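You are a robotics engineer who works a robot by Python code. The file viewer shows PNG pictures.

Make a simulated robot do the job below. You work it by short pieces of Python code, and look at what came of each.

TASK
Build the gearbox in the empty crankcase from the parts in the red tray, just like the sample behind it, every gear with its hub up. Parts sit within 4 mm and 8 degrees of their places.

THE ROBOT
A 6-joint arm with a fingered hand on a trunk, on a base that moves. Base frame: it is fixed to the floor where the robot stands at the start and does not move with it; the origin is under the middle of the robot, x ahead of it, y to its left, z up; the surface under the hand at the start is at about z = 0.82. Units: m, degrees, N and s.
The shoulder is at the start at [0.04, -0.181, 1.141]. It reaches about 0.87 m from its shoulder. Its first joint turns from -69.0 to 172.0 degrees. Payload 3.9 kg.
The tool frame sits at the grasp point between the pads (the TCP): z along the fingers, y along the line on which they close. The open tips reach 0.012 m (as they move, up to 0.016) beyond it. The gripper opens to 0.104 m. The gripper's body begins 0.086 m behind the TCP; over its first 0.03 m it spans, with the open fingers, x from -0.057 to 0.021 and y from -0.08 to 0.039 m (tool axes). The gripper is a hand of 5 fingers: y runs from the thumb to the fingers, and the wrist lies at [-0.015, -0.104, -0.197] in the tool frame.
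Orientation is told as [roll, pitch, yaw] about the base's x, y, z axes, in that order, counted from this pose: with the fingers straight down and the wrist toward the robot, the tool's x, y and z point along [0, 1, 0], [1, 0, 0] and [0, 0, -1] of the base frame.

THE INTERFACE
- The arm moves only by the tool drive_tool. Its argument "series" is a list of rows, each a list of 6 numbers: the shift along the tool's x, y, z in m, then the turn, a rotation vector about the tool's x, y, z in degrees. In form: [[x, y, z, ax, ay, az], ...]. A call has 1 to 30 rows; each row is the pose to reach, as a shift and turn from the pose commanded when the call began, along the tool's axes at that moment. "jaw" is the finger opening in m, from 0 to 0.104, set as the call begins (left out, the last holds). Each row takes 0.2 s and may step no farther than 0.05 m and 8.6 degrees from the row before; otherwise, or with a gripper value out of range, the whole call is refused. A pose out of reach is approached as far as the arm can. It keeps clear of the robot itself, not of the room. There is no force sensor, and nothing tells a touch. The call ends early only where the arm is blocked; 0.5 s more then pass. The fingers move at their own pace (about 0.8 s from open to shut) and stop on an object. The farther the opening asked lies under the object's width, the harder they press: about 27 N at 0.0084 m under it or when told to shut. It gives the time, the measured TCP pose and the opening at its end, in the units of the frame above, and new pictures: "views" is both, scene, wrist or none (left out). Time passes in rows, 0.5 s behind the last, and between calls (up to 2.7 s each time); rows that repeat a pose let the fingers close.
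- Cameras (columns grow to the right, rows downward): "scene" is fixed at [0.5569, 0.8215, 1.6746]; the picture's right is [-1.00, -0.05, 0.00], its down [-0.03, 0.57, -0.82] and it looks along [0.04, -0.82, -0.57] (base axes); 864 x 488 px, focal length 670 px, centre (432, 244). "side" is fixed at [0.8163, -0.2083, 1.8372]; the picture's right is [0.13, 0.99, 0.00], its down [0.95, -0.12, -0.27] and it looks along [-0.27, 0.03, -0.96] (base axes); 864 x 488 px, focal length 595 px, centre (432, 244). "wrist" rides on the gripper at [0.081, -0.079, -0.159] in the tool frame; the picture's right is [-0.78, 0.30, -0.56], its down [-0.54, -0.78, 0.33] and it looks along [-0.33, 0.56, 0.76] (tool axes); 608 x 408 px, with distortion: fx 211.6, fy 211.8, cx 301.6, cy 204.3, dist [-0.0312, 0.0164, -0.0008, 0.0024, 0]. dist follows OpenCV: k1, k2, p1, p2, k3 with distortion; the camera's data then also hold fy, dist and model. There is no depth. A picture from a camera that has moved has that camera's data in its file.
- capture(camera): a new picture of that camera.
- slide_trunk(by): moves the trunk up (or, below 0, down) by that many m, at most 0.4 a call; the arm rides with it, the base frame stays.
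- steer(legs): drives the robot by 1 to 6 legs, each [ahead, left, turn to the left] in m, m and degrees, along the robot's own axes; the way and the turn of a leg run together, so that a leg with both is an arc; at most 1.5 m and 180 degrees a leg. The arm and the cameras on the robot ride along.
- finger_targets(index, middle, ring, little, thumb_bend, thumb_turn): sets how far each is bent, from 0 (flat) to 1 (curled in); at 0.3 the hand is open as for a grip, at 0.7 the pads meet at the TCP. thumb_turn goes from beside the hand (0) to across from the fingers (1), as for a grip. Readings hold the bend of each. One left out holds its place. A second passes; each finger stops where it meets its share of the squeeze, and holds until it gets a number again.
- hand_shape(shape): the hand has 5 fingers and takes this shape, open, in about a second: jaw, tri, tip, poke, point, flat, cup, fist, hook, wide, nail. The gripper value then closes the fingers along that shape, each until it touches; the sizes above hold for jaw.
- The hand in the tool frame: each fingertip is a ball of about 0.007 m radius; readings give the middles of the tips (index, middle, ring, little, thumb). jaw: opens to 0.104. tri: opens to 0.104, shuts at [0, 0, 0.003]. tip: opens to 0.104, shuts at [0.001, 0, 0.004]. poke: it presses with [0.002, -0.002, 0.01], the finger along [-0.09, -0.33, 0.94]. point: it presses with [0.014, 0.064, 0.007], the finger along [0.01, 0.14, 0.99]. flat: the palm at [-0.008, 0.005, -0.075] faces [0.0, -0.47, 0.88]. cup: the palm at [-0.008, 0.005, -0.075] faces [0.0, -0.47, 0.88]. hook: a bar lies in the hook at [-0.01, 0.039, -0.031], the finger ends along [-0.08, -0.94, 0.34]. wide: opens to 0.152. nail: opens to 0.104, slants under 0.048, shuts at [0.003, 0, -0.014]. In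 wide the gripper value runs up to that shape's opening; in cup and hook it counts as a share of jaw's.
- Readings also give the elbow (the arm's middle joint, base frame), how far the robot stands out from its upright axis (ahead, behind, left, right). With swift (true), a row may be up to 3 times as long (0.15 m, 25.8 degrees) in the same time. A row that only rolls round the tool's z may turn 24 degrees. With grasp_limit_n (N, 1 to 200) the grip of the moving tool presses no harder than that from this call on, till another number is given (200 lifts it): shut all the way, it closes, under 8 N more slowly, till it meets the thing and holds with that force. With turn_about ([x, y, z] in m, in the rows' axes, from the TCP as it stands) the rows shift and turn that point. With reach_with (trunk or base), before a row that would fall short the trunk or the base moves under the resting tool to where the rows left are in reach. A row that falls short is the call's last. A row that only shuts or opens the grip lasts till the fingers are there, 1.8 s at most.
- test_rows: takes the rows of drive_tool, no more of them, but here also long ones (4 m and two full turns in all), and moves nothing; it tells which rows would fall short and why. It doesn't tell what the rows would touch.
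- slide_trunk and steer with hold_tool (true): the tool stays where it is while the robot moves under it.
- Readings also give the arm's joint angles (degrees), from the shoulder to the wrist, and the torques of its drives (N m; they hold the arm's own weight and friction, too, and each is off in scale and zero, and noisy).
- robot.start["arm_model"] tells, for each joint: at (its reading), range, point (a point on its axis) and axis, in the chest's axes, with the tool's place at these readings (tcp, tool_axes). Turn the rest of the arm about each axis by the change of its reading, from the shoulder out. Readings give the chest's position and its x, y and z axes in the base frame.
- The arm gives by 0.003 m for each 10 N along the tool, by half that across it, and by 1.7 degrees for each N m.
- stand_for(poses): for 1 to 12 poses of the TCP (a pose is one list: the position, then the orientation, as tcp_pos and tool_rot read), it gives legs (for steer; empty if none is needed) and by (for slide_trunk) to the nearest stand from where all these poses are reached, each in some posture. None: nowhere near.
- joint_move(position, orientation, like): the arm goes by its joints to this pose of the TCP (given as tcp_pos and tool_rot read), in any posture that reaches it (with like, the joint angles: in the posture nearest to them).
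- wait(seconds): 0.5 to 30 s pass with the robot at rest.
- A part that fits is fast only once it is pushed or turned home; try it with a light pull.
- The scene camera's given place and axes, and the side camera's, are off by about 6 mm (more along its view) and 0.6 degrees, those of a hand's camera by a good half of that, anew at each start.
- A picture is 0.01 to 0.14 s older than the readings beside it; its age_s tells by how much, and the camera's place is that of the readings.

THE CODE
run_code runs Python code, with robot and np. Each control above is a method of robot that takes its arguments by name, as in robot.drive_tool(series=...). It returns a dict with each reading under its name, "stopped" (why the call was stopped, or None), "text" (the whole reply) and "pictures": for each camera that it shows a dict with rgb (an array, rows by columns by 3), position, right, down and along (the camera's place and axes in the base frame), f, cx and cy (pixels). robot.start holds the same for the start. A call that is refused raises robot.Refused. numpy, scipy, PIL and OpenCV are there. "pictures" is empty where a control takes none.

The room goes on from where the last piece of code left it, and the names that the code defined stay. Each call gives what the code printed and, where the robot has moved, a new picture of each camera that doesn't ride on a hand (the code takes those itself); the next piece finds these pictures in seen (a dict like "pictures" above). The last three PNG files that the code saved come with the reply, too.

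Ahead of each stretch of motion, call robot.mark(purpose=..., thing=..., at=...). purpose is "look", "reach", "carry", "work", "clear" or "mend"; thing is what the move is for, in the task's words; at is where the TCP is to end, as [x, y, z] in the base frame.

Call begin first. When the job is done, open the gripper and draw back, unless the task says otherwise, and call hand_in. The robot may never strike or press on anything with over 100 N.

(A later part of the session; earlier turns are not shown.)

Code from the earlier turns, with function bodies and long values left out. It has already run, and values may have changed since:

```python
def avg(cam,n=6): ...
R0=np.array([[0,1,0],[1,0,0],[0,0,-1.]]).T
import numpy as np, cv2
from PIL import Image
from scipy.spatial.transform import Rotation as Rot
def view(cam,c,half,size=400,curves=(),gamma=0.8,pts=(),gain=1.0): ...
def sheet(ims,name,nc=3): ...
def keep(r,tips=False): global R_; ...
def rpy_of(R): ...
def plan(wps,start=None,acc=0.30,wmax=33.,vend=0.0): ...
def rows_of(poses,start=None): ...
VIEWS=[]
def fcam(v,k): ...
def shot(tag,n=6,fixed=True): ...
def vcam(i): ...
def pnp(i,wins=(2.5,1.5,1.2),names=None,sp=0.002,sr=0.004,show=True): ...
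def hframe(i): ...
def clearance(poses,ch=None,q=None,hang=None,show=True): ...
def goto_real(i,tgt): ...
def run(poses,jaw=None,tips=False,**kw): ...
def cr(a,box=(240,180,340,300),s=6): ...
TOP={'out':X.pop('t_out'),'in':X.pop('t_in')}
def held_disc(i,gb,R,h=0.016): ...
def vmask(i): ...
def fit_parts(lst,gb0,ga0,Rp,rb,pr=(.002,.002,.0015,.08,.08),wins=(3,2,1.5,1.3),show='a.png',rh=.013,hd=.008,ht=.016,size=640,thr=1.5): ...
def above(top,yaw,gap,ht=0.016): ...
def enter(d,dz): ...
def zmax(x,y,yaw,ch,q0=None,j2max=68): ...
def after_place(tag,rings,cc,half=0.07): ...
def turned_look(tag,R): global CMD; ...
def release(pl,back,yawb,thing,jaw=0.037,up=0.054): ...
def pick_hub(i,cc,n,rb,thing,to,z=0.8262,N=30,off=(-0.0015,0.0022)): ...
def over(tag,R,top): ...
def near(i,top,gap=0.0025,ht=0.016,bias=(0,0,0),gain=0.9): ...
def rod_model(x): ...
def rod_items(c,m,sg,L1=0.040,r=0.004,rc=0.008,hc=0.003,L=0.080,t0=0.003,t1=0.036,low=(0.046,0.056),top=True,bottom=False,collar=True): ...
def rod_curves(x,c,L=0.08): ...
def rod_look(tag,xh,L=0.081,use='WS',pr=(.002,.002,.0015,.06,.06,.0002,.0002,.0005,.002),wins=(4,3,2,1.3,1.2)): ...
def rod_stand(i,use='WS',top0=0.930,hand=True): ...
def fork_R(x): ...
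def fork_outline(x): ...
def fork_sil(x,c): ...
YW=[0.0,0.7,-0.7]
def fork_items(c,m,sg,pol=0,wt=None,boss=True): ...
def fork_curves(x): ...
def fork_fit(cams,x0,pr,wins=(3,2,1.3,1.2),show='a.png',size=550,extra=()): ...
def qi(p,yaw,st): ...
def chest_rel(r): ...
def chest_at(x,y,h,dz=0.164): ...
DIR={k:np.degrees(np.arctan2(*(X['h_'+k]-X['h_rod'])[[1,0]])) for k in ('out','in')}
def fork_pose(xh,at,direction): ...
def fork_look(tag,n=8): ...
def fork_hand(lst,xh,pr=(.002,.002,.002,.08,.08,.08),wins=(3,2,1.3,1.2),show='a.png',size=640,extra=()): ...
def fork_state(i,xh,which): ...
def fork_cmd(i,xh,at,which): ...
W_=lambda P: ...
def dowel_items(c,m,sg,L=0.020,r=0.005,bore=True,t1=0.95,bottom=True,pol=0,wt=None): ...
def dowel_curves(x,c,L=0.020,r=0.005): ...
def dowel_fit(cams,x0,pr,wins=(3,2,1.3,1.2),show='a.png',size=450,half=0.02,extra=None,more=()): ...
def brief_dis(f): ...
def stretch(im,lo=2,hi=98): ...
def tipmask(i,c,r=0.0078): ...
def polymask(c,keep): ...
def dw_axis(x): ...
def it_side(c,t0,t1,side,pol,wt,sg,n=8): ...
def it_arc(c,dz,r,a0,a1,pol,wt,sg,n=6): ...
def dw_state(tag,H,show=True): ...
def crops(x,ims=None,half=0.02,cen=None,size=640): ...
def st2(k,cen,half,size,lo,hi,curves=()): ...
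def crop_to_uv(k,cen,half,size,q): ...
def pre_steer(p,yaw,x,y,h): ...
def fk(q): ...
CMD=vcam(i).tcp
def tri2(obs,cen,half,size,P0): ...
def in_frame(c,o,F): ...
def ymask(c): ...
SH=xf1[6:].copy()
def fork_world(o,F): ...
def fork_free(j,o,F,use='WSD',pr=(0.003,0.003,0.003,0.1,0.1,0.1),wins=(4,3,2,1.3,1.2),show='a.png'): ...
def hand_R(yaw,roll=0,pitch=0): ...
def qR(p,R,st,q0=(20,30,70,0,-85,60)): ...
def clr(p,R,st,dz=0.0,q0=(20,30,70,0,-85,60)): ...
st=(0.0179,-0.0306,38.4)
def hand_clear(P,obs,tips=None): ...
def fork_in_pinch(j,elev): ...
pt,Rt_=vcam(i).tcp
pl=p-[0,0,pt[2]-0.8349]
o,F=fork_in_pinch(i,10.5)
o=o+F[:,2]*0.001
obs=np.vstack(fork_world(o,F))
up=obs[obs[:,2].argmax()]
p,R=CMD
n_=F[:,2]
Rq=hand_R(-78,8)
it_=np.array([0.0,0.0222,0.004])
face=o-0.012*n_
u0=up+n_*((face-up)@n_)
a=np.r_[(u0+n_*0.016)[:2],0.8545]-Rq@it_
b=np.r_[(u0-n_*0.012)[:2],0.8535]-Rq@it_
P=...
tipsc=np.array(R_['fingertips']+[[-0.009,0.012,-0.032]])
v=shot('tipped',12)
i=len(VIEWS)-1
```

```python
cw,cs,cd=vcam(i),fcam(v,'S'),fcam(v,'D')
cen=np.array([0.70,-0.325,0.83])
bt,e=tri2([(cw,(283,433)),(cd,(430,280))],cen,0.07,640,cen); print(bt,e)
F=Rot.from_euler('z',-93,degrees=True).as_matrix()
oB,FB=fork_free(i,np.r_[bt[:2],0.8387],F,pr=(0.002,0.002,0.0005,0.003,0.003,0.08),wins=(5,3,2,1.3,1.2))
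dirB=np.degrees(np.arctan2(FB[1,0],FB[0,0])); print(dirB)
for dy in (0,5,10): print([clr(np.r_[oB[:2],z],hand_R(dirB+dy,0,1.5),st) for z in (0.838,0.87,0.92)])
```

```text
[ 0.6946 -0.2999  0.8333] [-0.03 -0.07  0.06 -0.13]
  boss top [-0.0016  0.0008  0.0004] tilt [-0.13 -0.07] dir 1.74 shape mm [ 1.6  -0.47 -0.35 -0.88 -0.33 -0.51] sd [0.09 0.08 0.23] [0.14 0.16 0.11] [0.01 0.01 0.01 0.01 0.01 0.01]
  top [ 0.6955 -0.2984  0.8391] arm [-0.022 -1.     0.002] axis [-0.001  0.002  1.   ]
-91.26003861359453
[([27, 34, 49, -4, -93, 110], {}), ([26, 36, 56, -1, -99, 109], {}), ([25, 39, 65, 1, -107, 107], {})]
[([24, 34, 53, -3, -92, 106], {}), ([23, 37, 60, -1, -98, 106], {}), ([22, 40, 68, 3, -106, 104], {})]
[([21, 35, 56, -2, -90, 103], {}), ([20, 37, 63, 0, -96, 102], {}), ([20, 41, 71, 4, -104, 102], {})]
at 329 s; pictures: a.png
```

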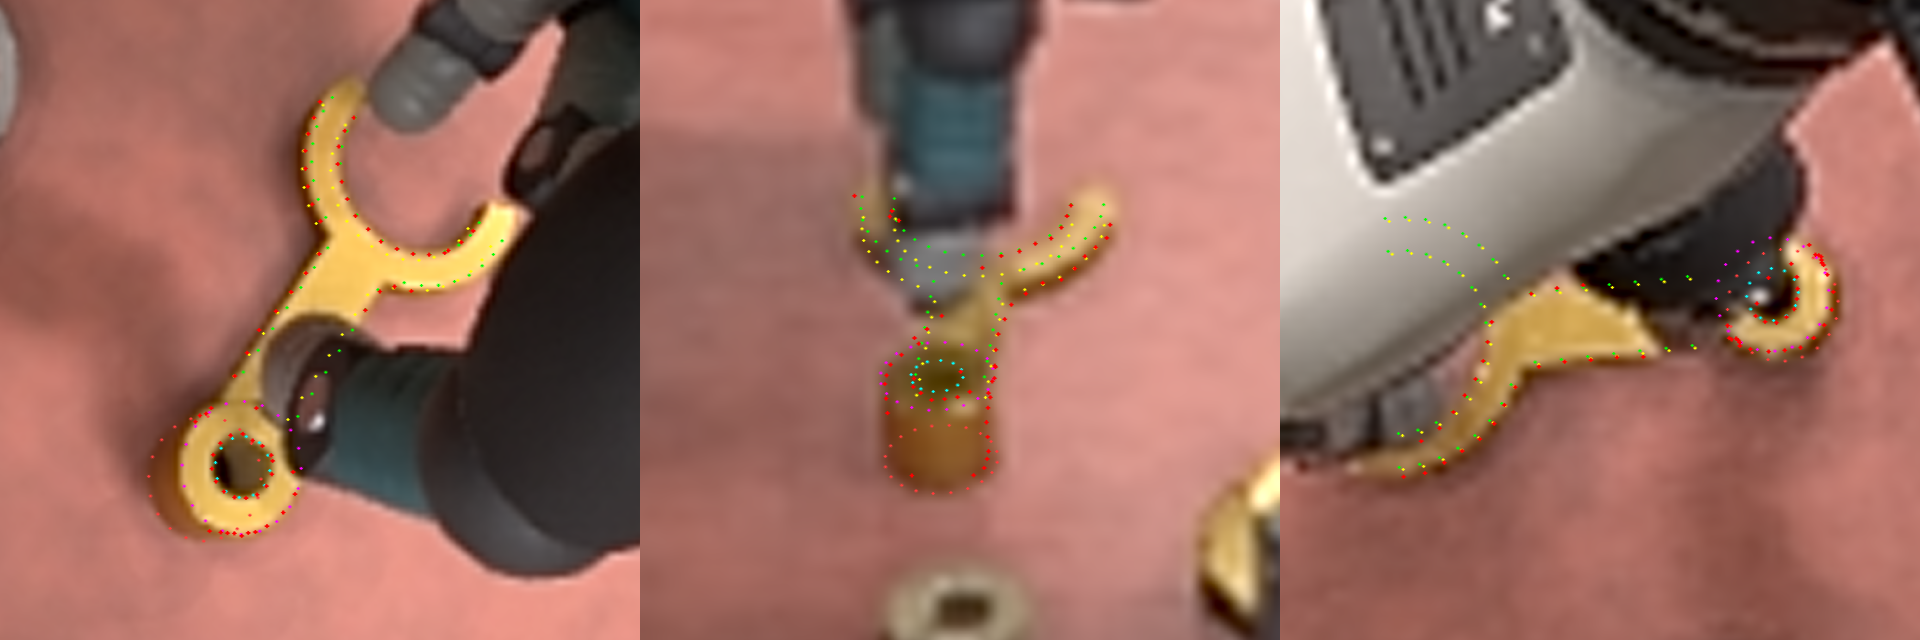

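```python
robot.mark(purpose='reach',thing='upper shift fork',at=[0.6955,-0.2984,0.838])
yaw=-94; Rg_=hand_R(yaw,0,-1.5); off=np.array([0.0012,-0.0008,0.0007])
tg=np.r_[oB[:2],0.8387]-Rg_@R0.T@off
pc=goto_real(i,tg)
P=plan([(pc+[0,0,0.026],Rg_,0.08)])
clearance(P+[(pc,Rg_)])
run(P)
keep(robot.hand_shape(shape='tri'),True)
v=shot('pre_fkB2',10); i=len(VIEWS)-1; pnp(i); v['S']=avg('scene',10); v['D']=avg('side',10)
def to_hand(j,o,F):
    pt,RH=hframe(j); RF=RH.T@F
    x=np.r_[RH.T@(o-pt),RF[0,2]/RF[2,2],RF[1,2]/RF[2,2],0,SH]
    M=fork_R(x).T@RF; x[5]=np.arctan2(M[1,0],M[0,0]); return x
xh=to_hand(i,np.r_[oB[:2],0.8387],FB); print(xh[:6])
xh=fork_hand([(i,'W',-1,YW),(i,'S',-1,YW),(i,'D',-1,YW)],xh,pr=(0.002,0.002,0.001,0.003,0.003,0.01))
```

```text
rows 5 err 0.0 qmin [ 13.  32.  43.  -8. -98. 109.] qmax [ 30.  40.  67.   2. -89. 112.] qend [ 30.  32.  43.  -8. -93. 112.] near {'table': (0.03, 4, 3)}
t 330.7 tcp [0.6963, -0.2994, 0.8648] [-0.1, -1.2, -93.9] w 0.0304 stop None q [28.1, 34.0, 51.6, -5.9, -99.2, 110.7] base [0.0179, -0.0306, 38.4] chest z 1.3092
  off cmd mm [ 0.4 -2.  -0. ] deg [0.31 0.08 0.1 ]
t 331.6 tcp [0.6966, -0.2992, 0.8649] [-0.1, -1.2, -93.8] w 0.1 stop None q [28.1, 34.0, 51.7, -5.9, -99.1, 110.7] base [0.0179, -0.0306, 38.4] chest z 1.3092
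bend [0.32, 0.33, 0.95, 0.96, 0.31, 0.97] tips [[0.0082, 0.056, 0.0048], [-0.0089, 0.0544, 0.0053], [-0.0248, -0.0069, -0.0552], [-0.0365, -0.0074, -0.0623], [-0.0005, -0.0584, 0.0022]]
  view 127 pre_fkB2 settled [ 0.6966 -0.2985  0.8629] [ -0.11  -1.09 -93.9 ] off cmd mm [ 0.7 -1.1 -1.9]
  pnp 127 mm [0.85 1.94 0.42] deg [ 0.04  0.13 -0.15] sd [0.13 0.12 0.25] {'d4': (26, 0.34), 'ringB': (32, 0.45), 'bL': (32, 0.15)}
[ 0.0015 -0.0017 -0.0246  0.0163 -0.0055  0.0486]
  boss top [ 0.001  -0.0014 -0.0232] tilt [ 0.91 -0.21] dir 2.66 shape mm [ 1.6  -0.47 -0.35 -0.88 -0.33 -0.52] sd [0.13 0.12 0.23] [0.14 0.16 0.12] [0.01 0.01 0.01 0.01 0.01 0.01]
at 332 s; pictures: scene, side, a.png
```

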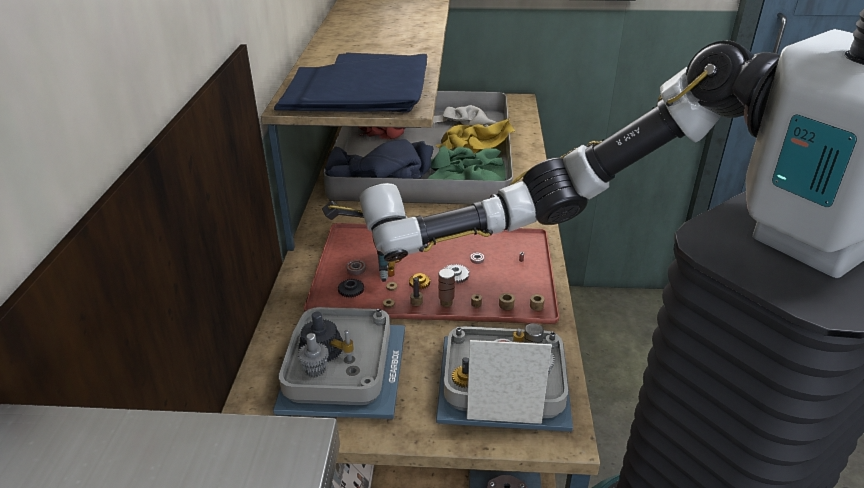

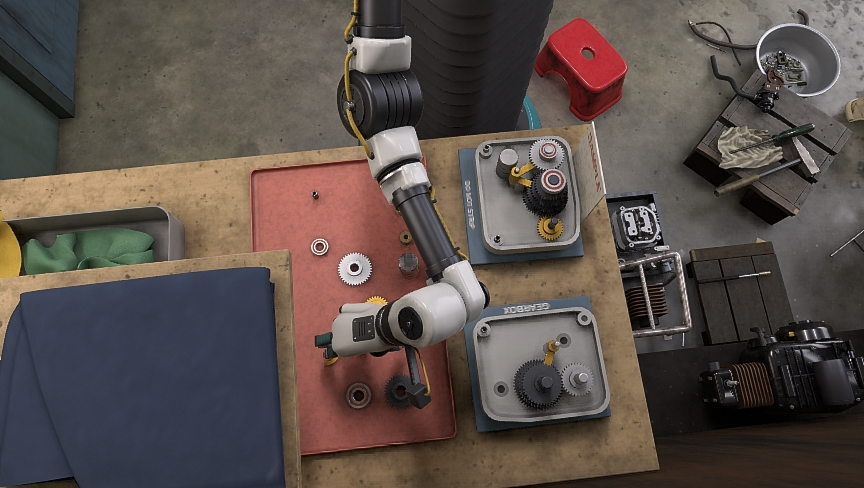

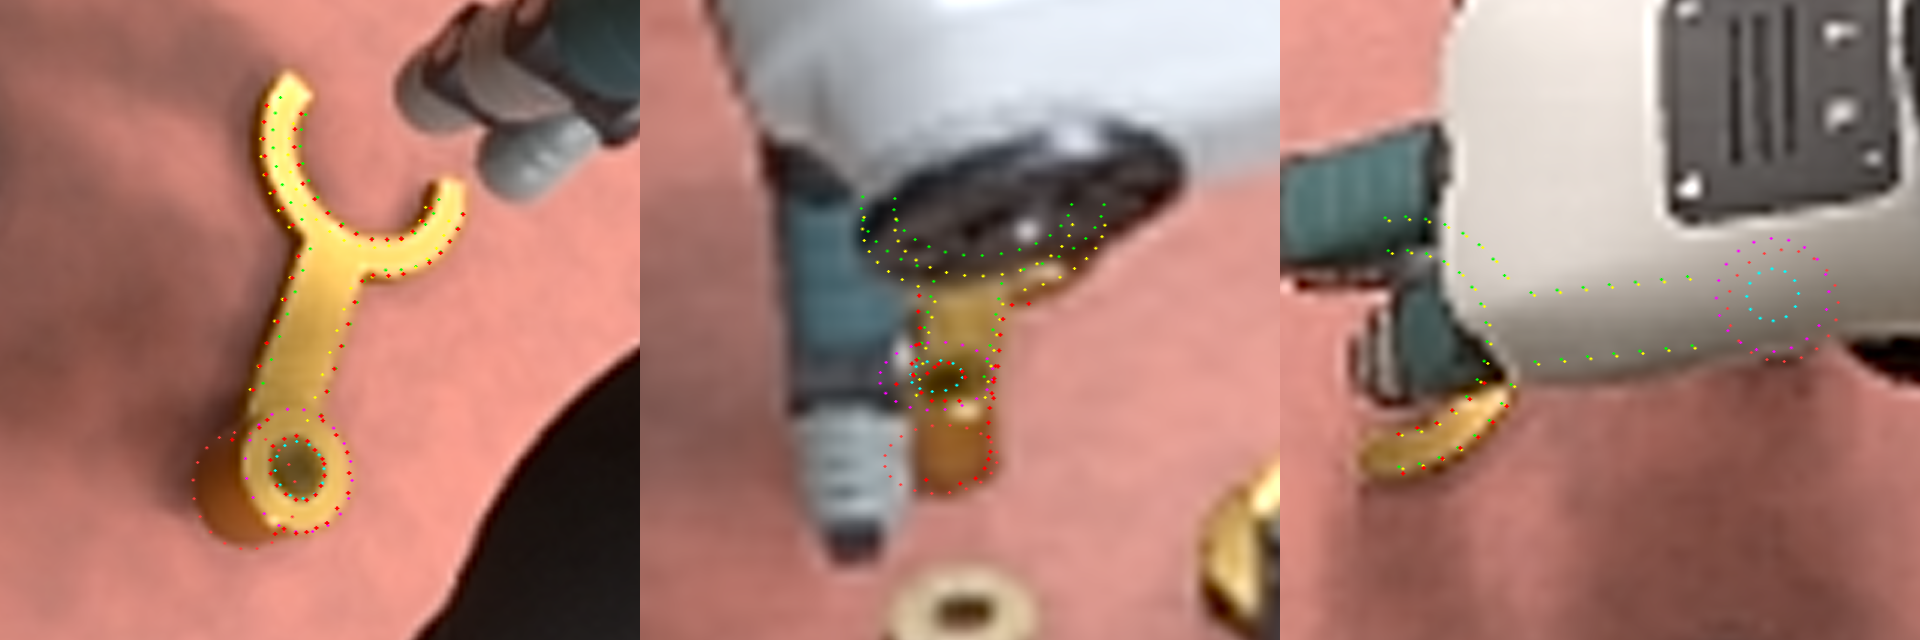

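```python
pt,RH=hframe(i); p,R=CMD
d=RH@(np.array([0.0012,-0.0015,-0.0238])-np.array([0.0012,-0.0008,0.0007]))
run(plan([(p+d,R,0.03)],acc=0.15),jaw=0.027,grasp_limit_n=16,tips=True)
v=shot('at_fkB2',10); i=len(VIEWS)-1; pnp(i); v['S']=avg('scene',10); v['D']=avg('side',10)
xh=to_hand(i,np.r_[oB[:2],0.8387],FB); print(xh[:6], hframe(i)[0])
xh=fork_hand([(i,'W',-1,YW),(i,'S',-1,YW),(i,'D',-1,YW)],xh,pr=(0.002,0.002,0.001,0.003,0.003,0.005))
```

```text
t 333.7 tcp [0.6939, -0.2969, 0.8401] [-0.1, -1.2, -93.8] w 0.0259 stop None q [28.6, 32.7, 47.0, -7.0, -95.1, 111.8] base [0.0179, -0.0306, 38.4] chest z 1.3092
bend [0.59, 0.6, 0.95, 0.96, 0.6, 1.0] tips [[0.0085, 0.0196, 0.0037], [-0.0089, 0.0198, 0.0042], [-0.0248, -0.0069, -0.0552], [-0.0365, -0.0074, -0.0623], [-0.0006, -0.0206, 0.0029]]
  off cmd mm [-1.2  0.9 -0.2] deg [0.31 0.08 0.2 ]
  view 128 at_fkB2 settled [ 0.6934 -0.2971  0.839 ] [ -0.09  -1.07 -94.05] off cmd mm [-1.6  0.7 -1.3]
  pnp 128 mm [1.52 0.14 0.37] deg [ 0.18 -0.08  0.06] sd [0.08 0.06 0.15] {'d4': (25, 0.48), 'gold': (14, 0.08), 'ringA': (32, 0.26), 'ringB': (32, 0.35), 'bL': (32, 0.19)}
[ 0.0014  0.0006 -0.0007  0.0132 -0.0018  0.0477] [ 0.695  -0.2969  0.8394]
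  boss top [0.0011 0.0007 0.0002] tilt [ 0.74 -0.02] dir 2.85 shape mm [ 1.6  -0.47 -0.35 -0.88 -0.33 -0.51] sd [0.22 0.22 0.4 ] [0.16 0.17 0.17] [0.01 0.01 0.01 0.01 0.01 0.01]
at 334 s; pictures: scene, side, a.png
```

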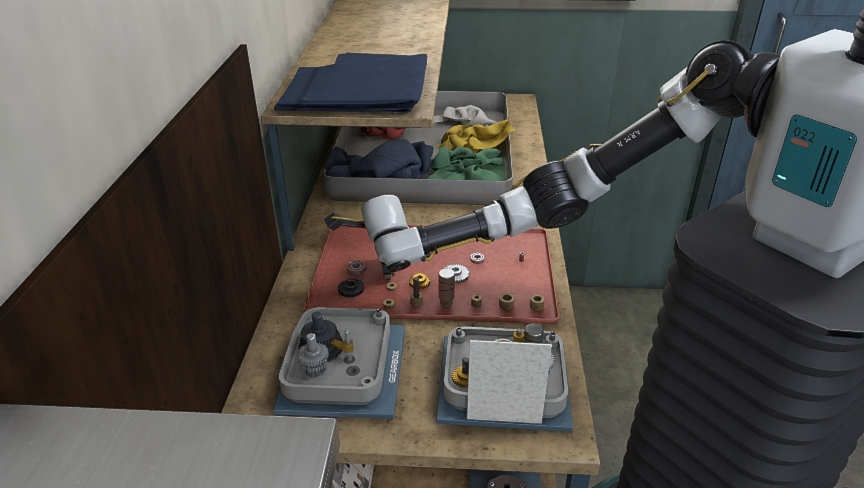

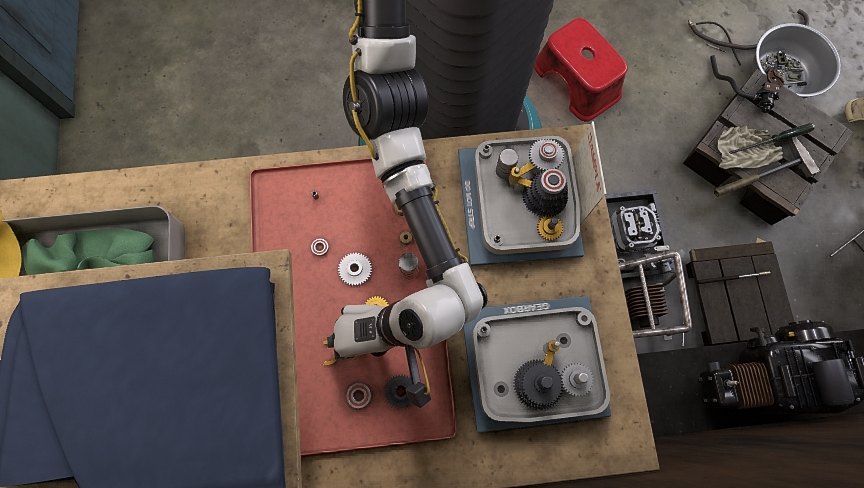

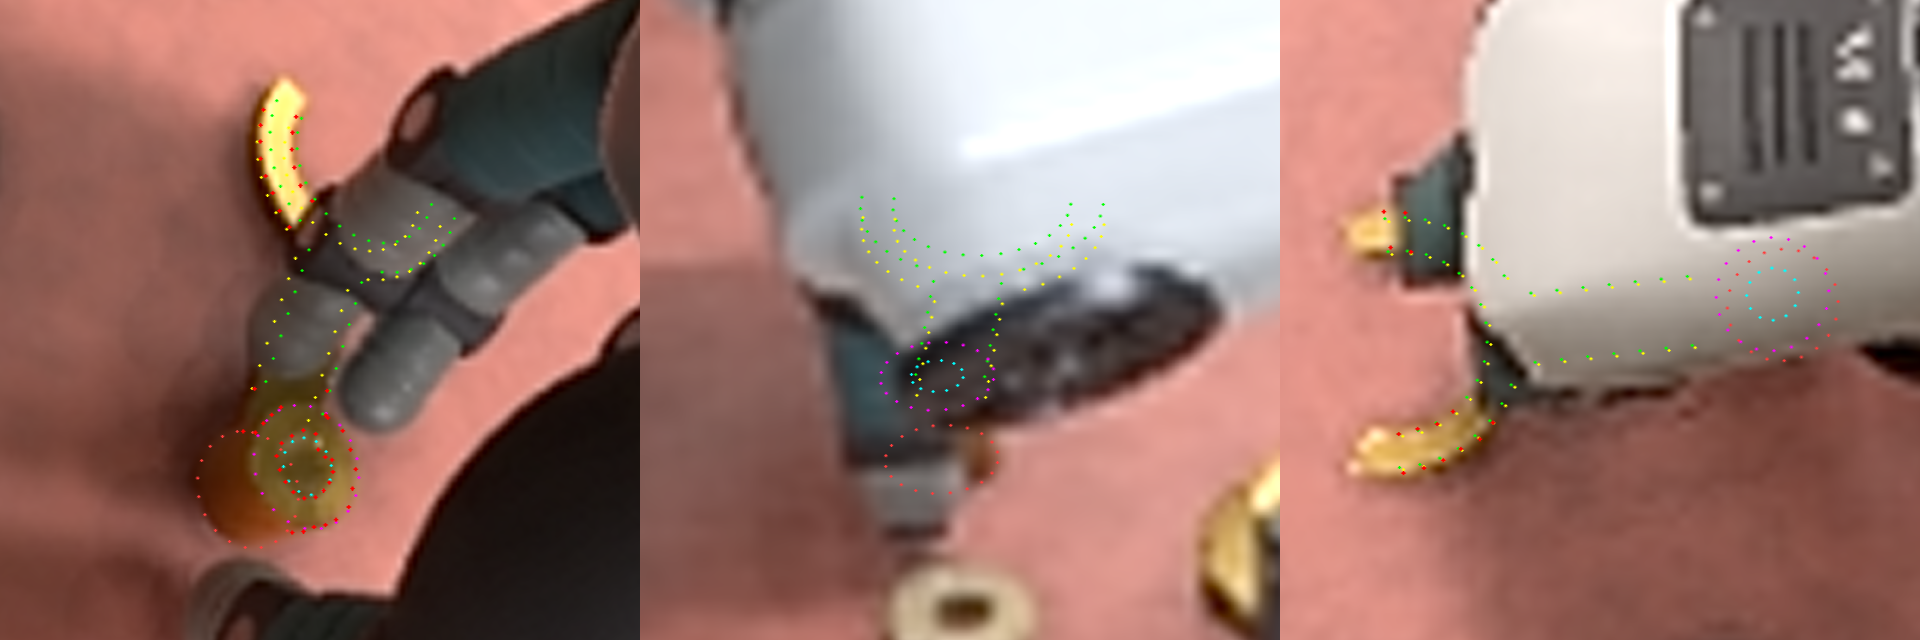

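```python
pt,RH=hframe(i); p,R=CMD
run([(p+RH@np.array([0,0.0011,-0.0012]),R)])
keep(robot.drive_tool(series=[[0]*6]*2,jaw=0.004,grasp_limit_n=16),True)
xh[:3]=[0.001,-0.0005,0.001]
i=fork_look('grip_fkB2')
xh=fork_hand([(i,'W',-1,YW),(i,'D',-1,YW)],xh,pr=(0.002,0.002,0.001,0.03,0.03,0.05),show='c.png')
robot.mark(purpose='carry',thing='upper shift fork',at=[0.737,0.002,0.921])
p,R=CMD
run([(p+[0,0,dz],R) for dz in (0.003,0.008,0.014,0.02)],tips=True)
i=fork_look('lift_fkB2')
A=VIEWS[i-1]['W']; B=VIEWS[i]['W']
Image.fromarray(np.clip(np.hstack([cr(A,(250,160,360,280)),cr(B,(250,160,360,280))]),0,255).astype(np.uint8)).save('b.png')
xh=fork_hand([(i,'W',-1,YW),(i,'D',-1,YW)],xh,pr=(0.002,0.002,0.001,0.05,0.05,0.05))
```

```text
t 334.1 tcp [0.6955, -0.2977, 0.8406] [0.0, -1.2, -93.8] w 0.0259 stop None q [28.9, 32.7, 46.5, -7.1, -94.7, 111.8] base [0.0179, -0.0306, 38.4] chest z 1.3093
  off cmd mm [-0.7  0.2  1.5] deg [ 0.3  -0.02  0.2 ]
t 335.4 tcp [0.6953, -0.2974, 0.8404] [0.0, -1.3, -93.9] w 0.0112 stop None q [29.2, 32.5, 46.1, -7.3, -94.5, 111.8] base [0.0179, -0.0306, 38.4] chest z 1.3092
bend [0.68, 0.67, 0.97, 0.99, 0.65, 1.0] tips [[0.0096, 0.011, 0.0036], [-0.0076, 0.0121, 0.0039], [-0.0246, -0.0069, -0.0583], [-0.0356, -0.0082, -0.0648], [0.0011, -0.0135, 0.0026]]
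  view 129 grip_fkB2 settled [ 0.6957 -0.2987  0.84  ] [ -0.12  -1.17 -93.93] off cmd mm [-0.4 -0.8  0.9]
  pnp 129 mm [ 0.67  1.71 -1.18] deg [ 0.06 -0.09  0.02] sd [0.08 0.06 0.15] {'d4': (26, 0.5), 'gold': (16, 0.09), 'ringA': (32, 0.25), 'ringB': (29, 0.3), 'bL': (32, 0.13)}
  real [ 0.6964 -0.297   0.8388] -cmd [ 0.2  0.9 -0.3] torq [13.12, 9.37, -0.57, 5.14, -1.13, -0.17, 0.04]
  boss top [ 0.0002 -0.0006  0.0006] tilt [-0.41  2.29] dir 3.36 shape mm [ 1.6  -0.47 -0.35 -0.88 -0.33 -0.51] sd [0.26 0.31 0.56] [0.57 1.23 0.35] [0.01 0.01 0.01 0.01 0.01 0.01]
t 336.7 tcp [0.6958, -0.2988, 0.8594] [0.0, -1.2, -94.0] w 0.0097 stop None q [27.8, 33.8, 51.1, -5.9, -98.4, 111.0] base [0.0179, -0.0306, 38.4] chest z 1.3092
bend [0.69, 0.66, 1.0, 1.0, 0.65, 1.0] tips [[0.0098, 0.0095, 0.0041], [-0.0107, 0.0118, 0.0036], [-0.0245, -0.0058, -0.0649], [-0.037, -0.0045, -0.0708], [0.0009, -0.0115, 0.0015]]
  off cmd mm [-0.4 -0.9  0.3] deg [ 0.3  -0.02  0.  ]
  view 130 lift_fkB2 settled [ 0.6959 -0.2992  0.8573] [ -0.01  -1.1  -94.  ] off cmd mm [-0.2 -1.3 -1.8]
  pnp 130 mm [0.22 1.81 0.35] deg [0.03 0.06 0.03] sd [0.11 0.1  0.21] {'d4': (27, 0.46), 'ringA': (32, 0.24), 'ringB': (32, 0.32), 'bL': (32, 0.13)}
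  real [ 0.6961 -0.2974  0.8577] -cmd [-0.   0.5 -1.4] torq [14.44, 11.09, -0.57, 5.44, -1.49, -0.21, 0.08]
  boss top [ 0.0018 -0.0023 -0.0008] tilt [2.43 0.9 ] dir 0.46 shape mm [ 1.6  -0.47 -0.35 -0.88 -0.33 -0.51] sd [0.26 0.31 0.52] [0.46 1.13 0.36] [0.01 0.01 0.01 0.01 0.01 0.01]
at 337 s; pictures: scene, side, c.png, b.png, a.png
```

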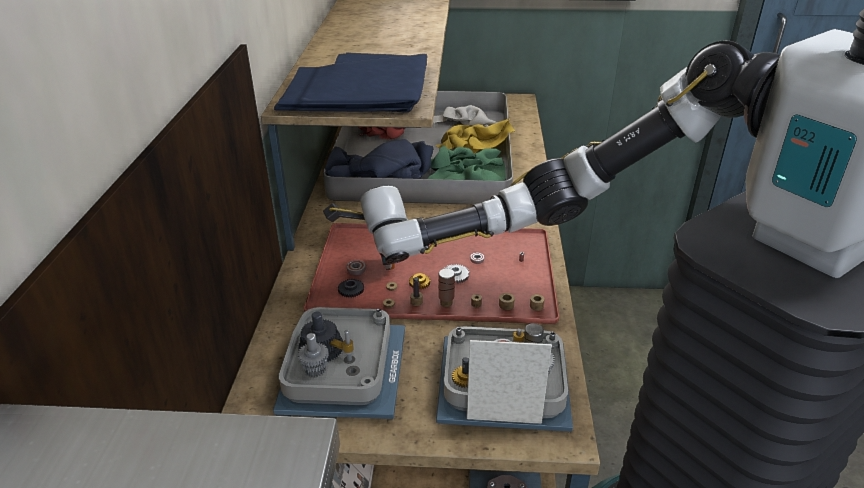

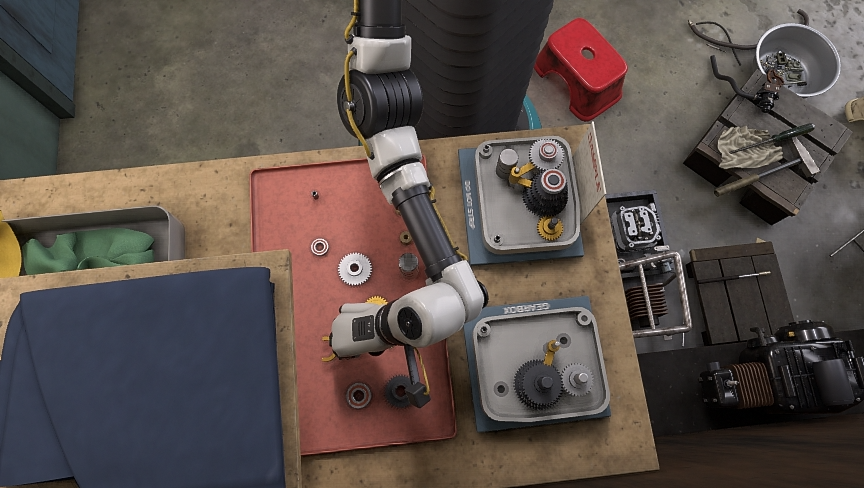

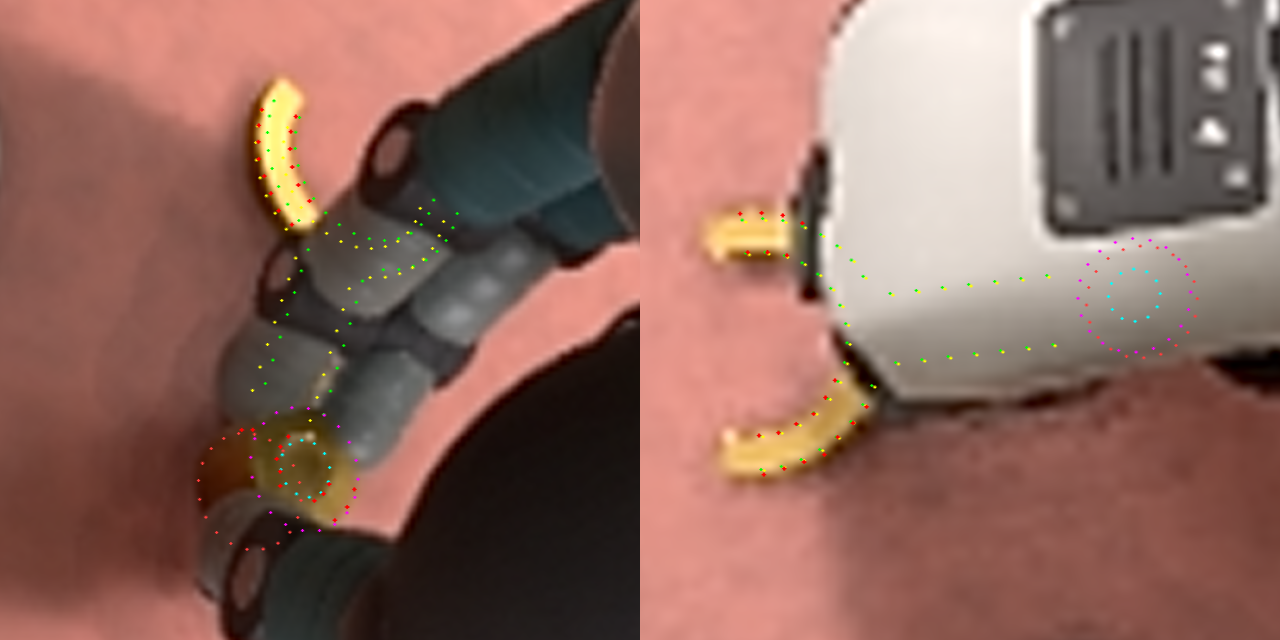

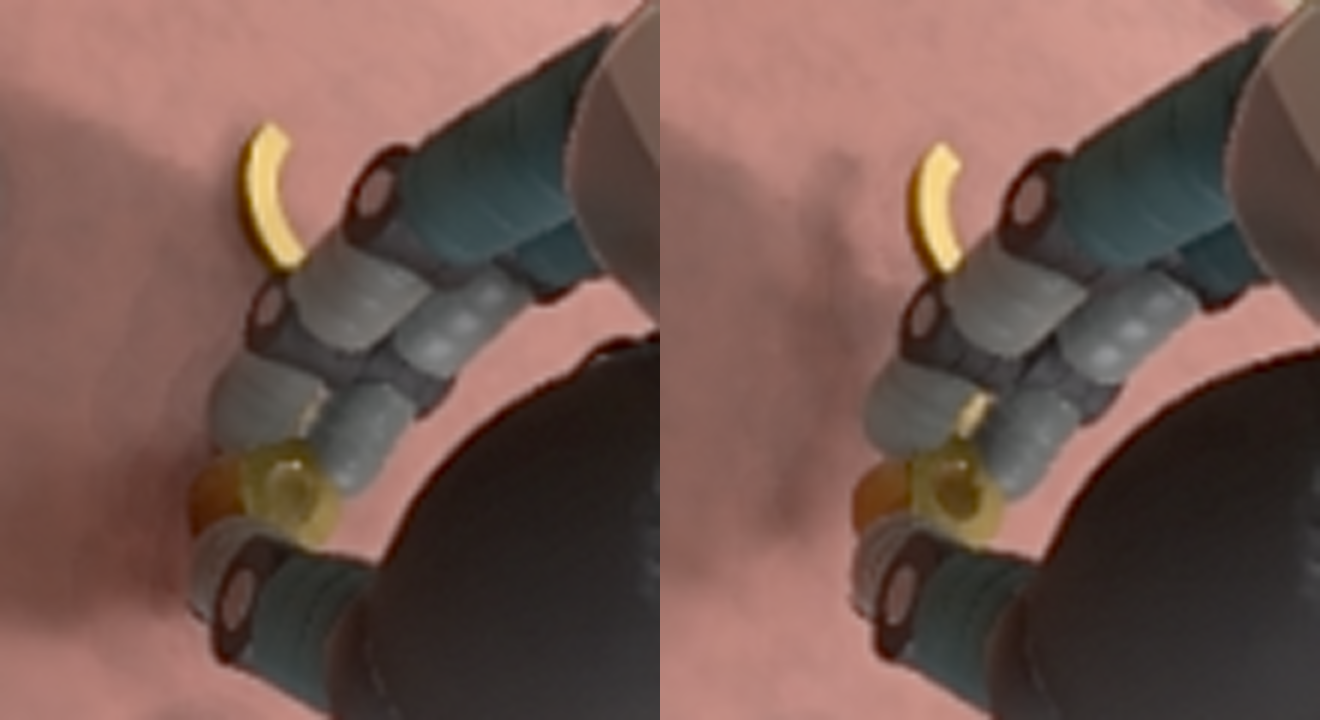

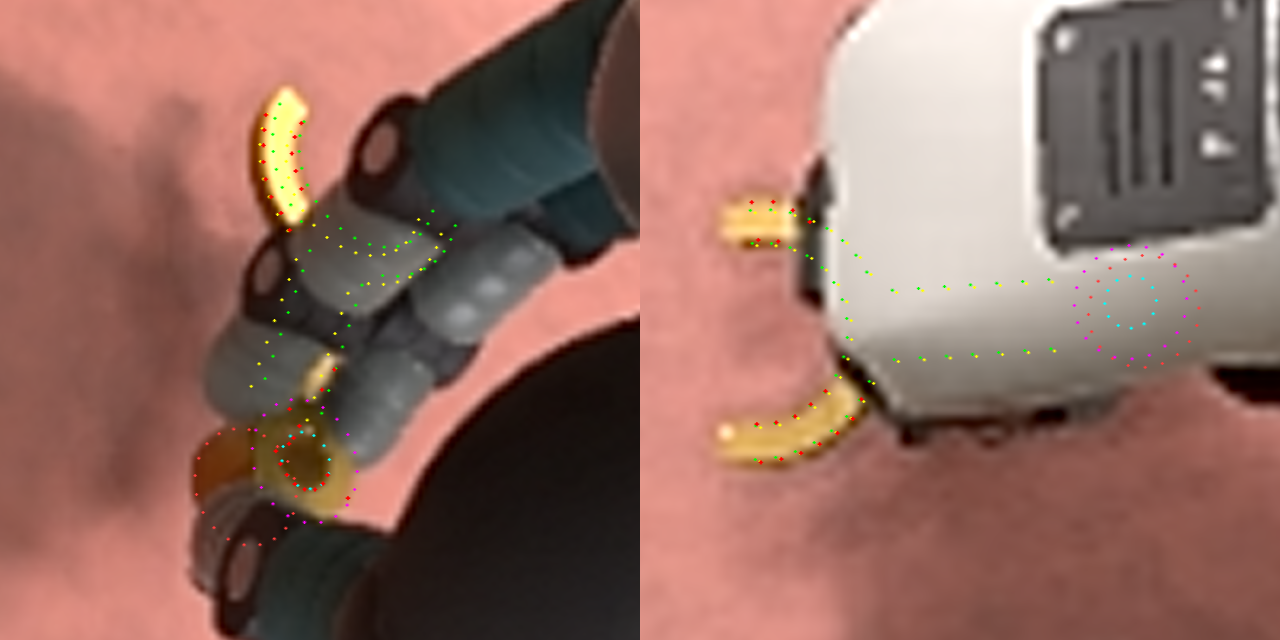

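```python
keep(robot.wait(seconds=3),True)
i=fork_look('hold_fkB2')
A=VIEWS[i-1]['W']; B=VIEWS[i]['W']
bx=(260,170,340,280)
Image.fromarray(np.clip(np.hstack([cr(A,bx),cr(B,bx),128+5*(cr(B,bx)-cr(A,bx))]),0,255).astype(np.uint8)).save('b.png')
x1=fork_hand([(i,'W',-1,YW),(i,'D',-1,YW)],xh,pr=(0.002,0.002,0.001,0.05,0.05,0.05),show=None)
```

```text
t 339.7 tcp [0.6958, -0.2985, 0.8595] [-0.1, -1.2, -94.0] w 0.0079 stop None q [28.0, 33.9, 50.9, -5.9, -98.3, 110.9] base [0.0179, -0.0306, 38.4] chest z 1.3092
bend [0.68, 0.66, 1.0, 1.0, 0.66, 1.0] tips [[0.0098, 0.0095, 0.0041], [-0.0091, 0.0115, 0.0038], [-0.0248, -0.005, -0.0657], [-0.037, -0.0045, -0.0708], [0.0015, -0.0118, 0.0031]]
  view 131 hold_fkB2 settled [ 0.6966 -0.2996  0.8581] [ -0.14  -1.12 -93.95] off cmd mm [ 0.5 -1.7 -1.1]
  pnp 131 mm [0.   1.81 0.08] deg [ 0.06 -0.05  0.03] sd [0.11 0.09 0.19] {'d4': (25, 0.66), 'gold': (11, 0.08), 'ringA': (32, 0.29), 'ringB': (32, 0.31), 'bL': (32, 0.16)}
  real [ 0.6966 -0.2978  0.8581] -cmd [ 0.5  0.1 -1. ] torq [13.92, 11.05, -0.63, 5.68, -1.48, -0.19, 0.05]
  boss top [ 0.0015 -0.0027 -0.001 ] tilt [2.89 2.96] dir 0.73 shape mm [ 1.6  -0.47 -0.35 -0.89 -0.33 -0.51] sd [0.27 0.32 0.56] [0.49 1.39 0.38] [0.01 0.01 0.01 0.01 0.01 0.01]
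at 340 s; pictures: scene, side, b.png
```

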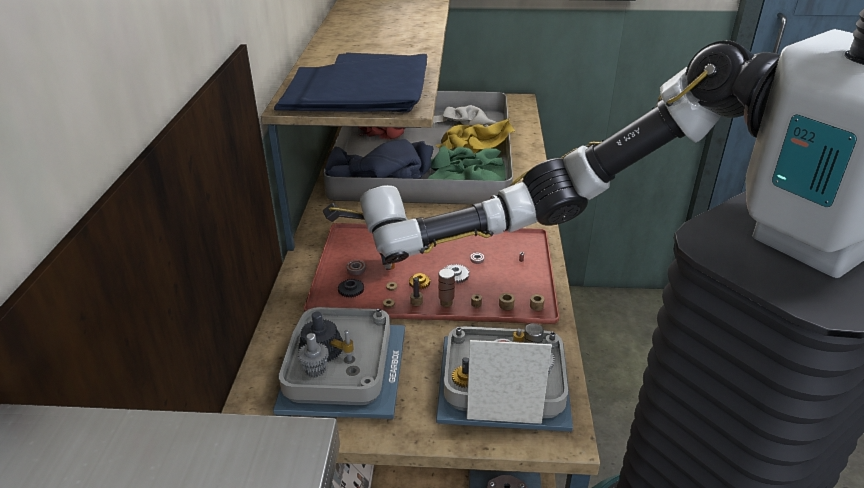

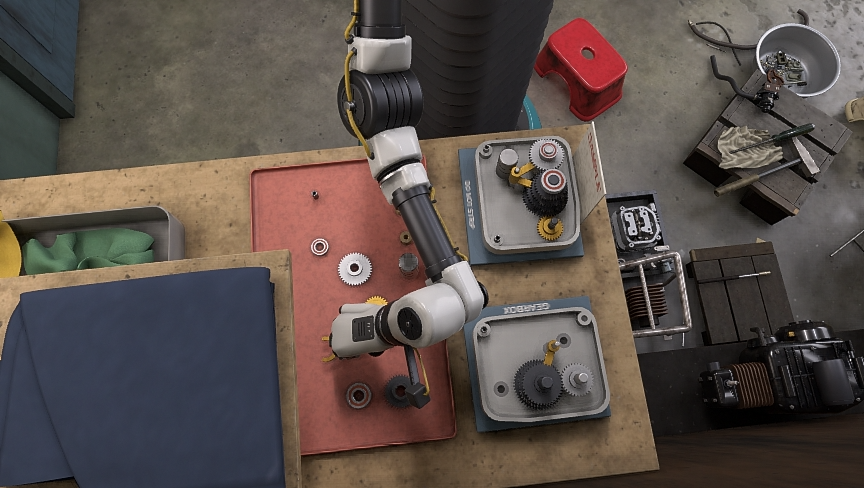

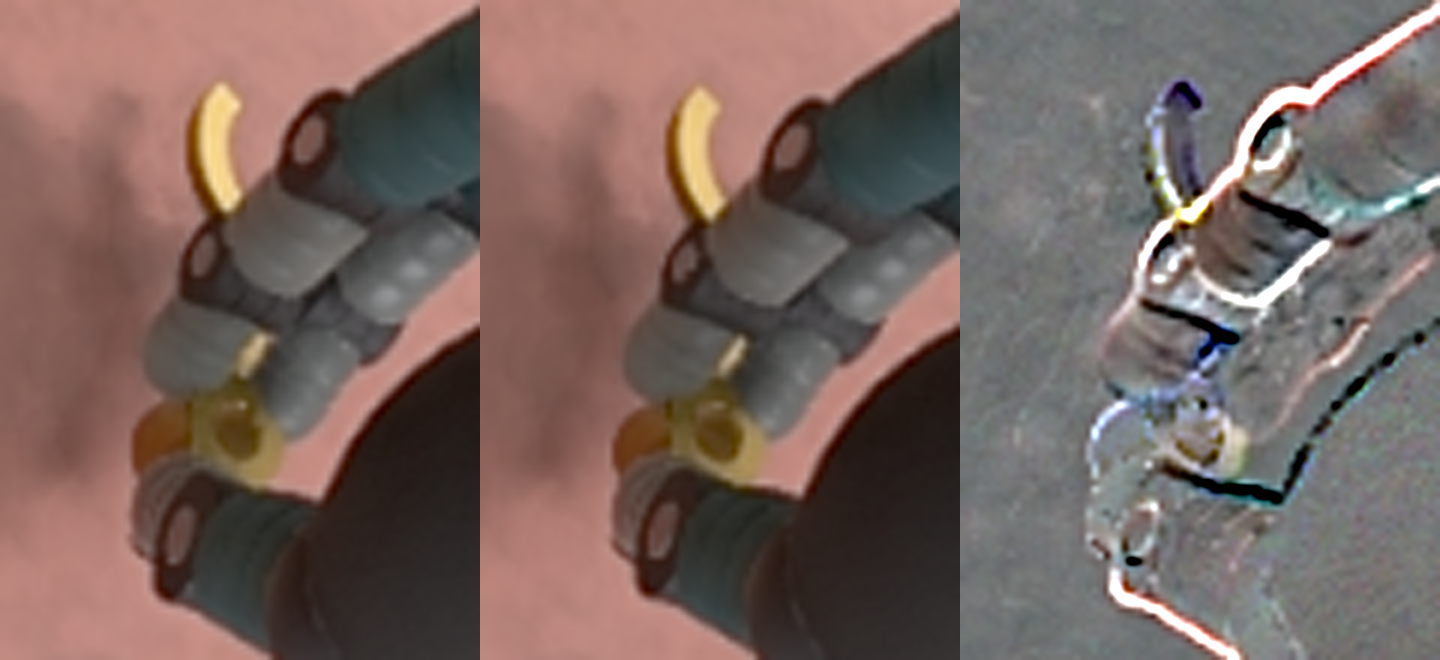

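```python
xh=x1.copy(); xh[:6]=[0.0014,-0.002,-0.0004,np.radians(2.9),np.radians(1.2),np.radians(0.7)]
t,Rt_=fork_pose(xh,TOP['rod']+[0,0,0.007],DIR['in']); print(t,rpy_of(Rt_))
P3=plan([(np.array([0.70,-0.27,0.90]),hand_R(-78,0,-2),0.1,0.02),(np.array([0.715,-0.12,0.975]),hand_R(-25,0,-2),0.15,0.03),(t+[-0.002,-0.006,0.03],Rt_,0.12,0.012),(t,Rt_,0.05)],acc=0.22,wmax=36)
q=clearance(P3+[(t-[0,0,0.033],Rt_)])
out=[]
for pp_,RR in P3:
    Q_=np.vstack(fork_curves(xh))@(RR@R0.T).T+pp_
    out.append(round(float(min(np.min(np.hypot(np.maximum(0,np.linalg.norm(Q_[:,:2]-TOP[k][:2],axis=1)-0.009),np.maximum(0,Q_[:,2]-TOP[k][2]))) for k in ('in','out','rod'))),3))
print(out)
assert min(out[:-4])>0.015
run(P3,tips=True)
i=fork_look('over_fkB2')
A=VIEWS[i-1]['W']; B=VIEWS[i]['W']
Image.fromarray(np.clip(np.hstack([cr(A,bx),cr(B,bx)]),0,255).astype(np.uint8)).save('b.png')
xh=fork_hand([(i,'W',-1,YW),(i,'S',-1,YW),(i,'D',-1,YW)],xh,pr=(0.0015,0.0015,0.001,0.05,0.05,0.03),wins=(3,2,1.3,1.2))
fork_state(i,xh,'in');
```

```text
[0.7351 0.0031 0.9534] [ 1.1992 -2.8954 25.0572]
rows 22 err 0.0 qmin [  20.   23.   52.   -9. -100.    9.] qmax [ 29.  34.  91.  18. -66. 109.] qend [ 27.  23.  78.  16. -66.   9.] near {}
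[0.268, 0.261, 0.249, 0.233, 0.214, 0.195, 0.176, 0.157, 0.139, 0.12, 0.095, 0.071, 0.049, 0.029, 0.023, 0.025, 0.026, 0.023, 0.013, 0.005, 0.005]
t 344.4 tcp [0.7362, 0.0025, 0.9533] [1.1, -2.9, 25.2] w 0.0089 stop None q [28.4, 24.0, 83.0, 16.7, -72.0, 10.2] base [0.0179, -0.0306, 38.4] chest z 1.3083
bend [0.69, 0.66, 1.0, 1.0, 0.66, 1.0] tips [[0.0077, 0.0081, 0.0037], [-0.0098, 0.0121, 0.0035], [-0.0248, -0.005, -0.0657], [-0.037, -0.0045, -0.0708], [0.0003, -0.0135, 0.0028]]
  off cmd mm [ 1.1 -0.6 -0.1] deg [-0.09 -0.05  0.14]
  view 132 over_fkB2 settled [0.7351 0.0039 0.9523] [ 1.07 -2.77 25.25] off cmd mm [ 0.1  0.8 -1. ]
  pnp 132 mm [ 0.51 -0.82  0.14] deg [-0.01 -0.01 -0.14] sd [0.31 0.22 0.59] {'h_drum': (32, 0.05), 'h_dB': (32, 0.08), 'd4': (32, 0.11)}
  real [0.7357 0.0031 0.9525] -cmd [ 0.6 -0.  -0.9] torq [16.61, 7.57, -0.58, 7.65, -1.05, 1.01, 0.04]
  boss top [ 0.0011 -0.0021 -0.0006] tilt [5.17 2.22] dir 1.07 shape mm [ 1.6  -0.47 -0.35 -0.88 -0.33 -0.51] sd [0.11 0.16 0.24] [0.3  0.56 0.19] [0.01 0.01 0.01 0.01 0.01 0.01]
  boss end - rod top mm [-0.1  -0.8   5.87] axis [1.65 2.05] dir err 0.39 prong centre - shaft [-0.11 -0.29] z 0.9364
at 344 s; pictures: scene, side, b.png, a.png
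```

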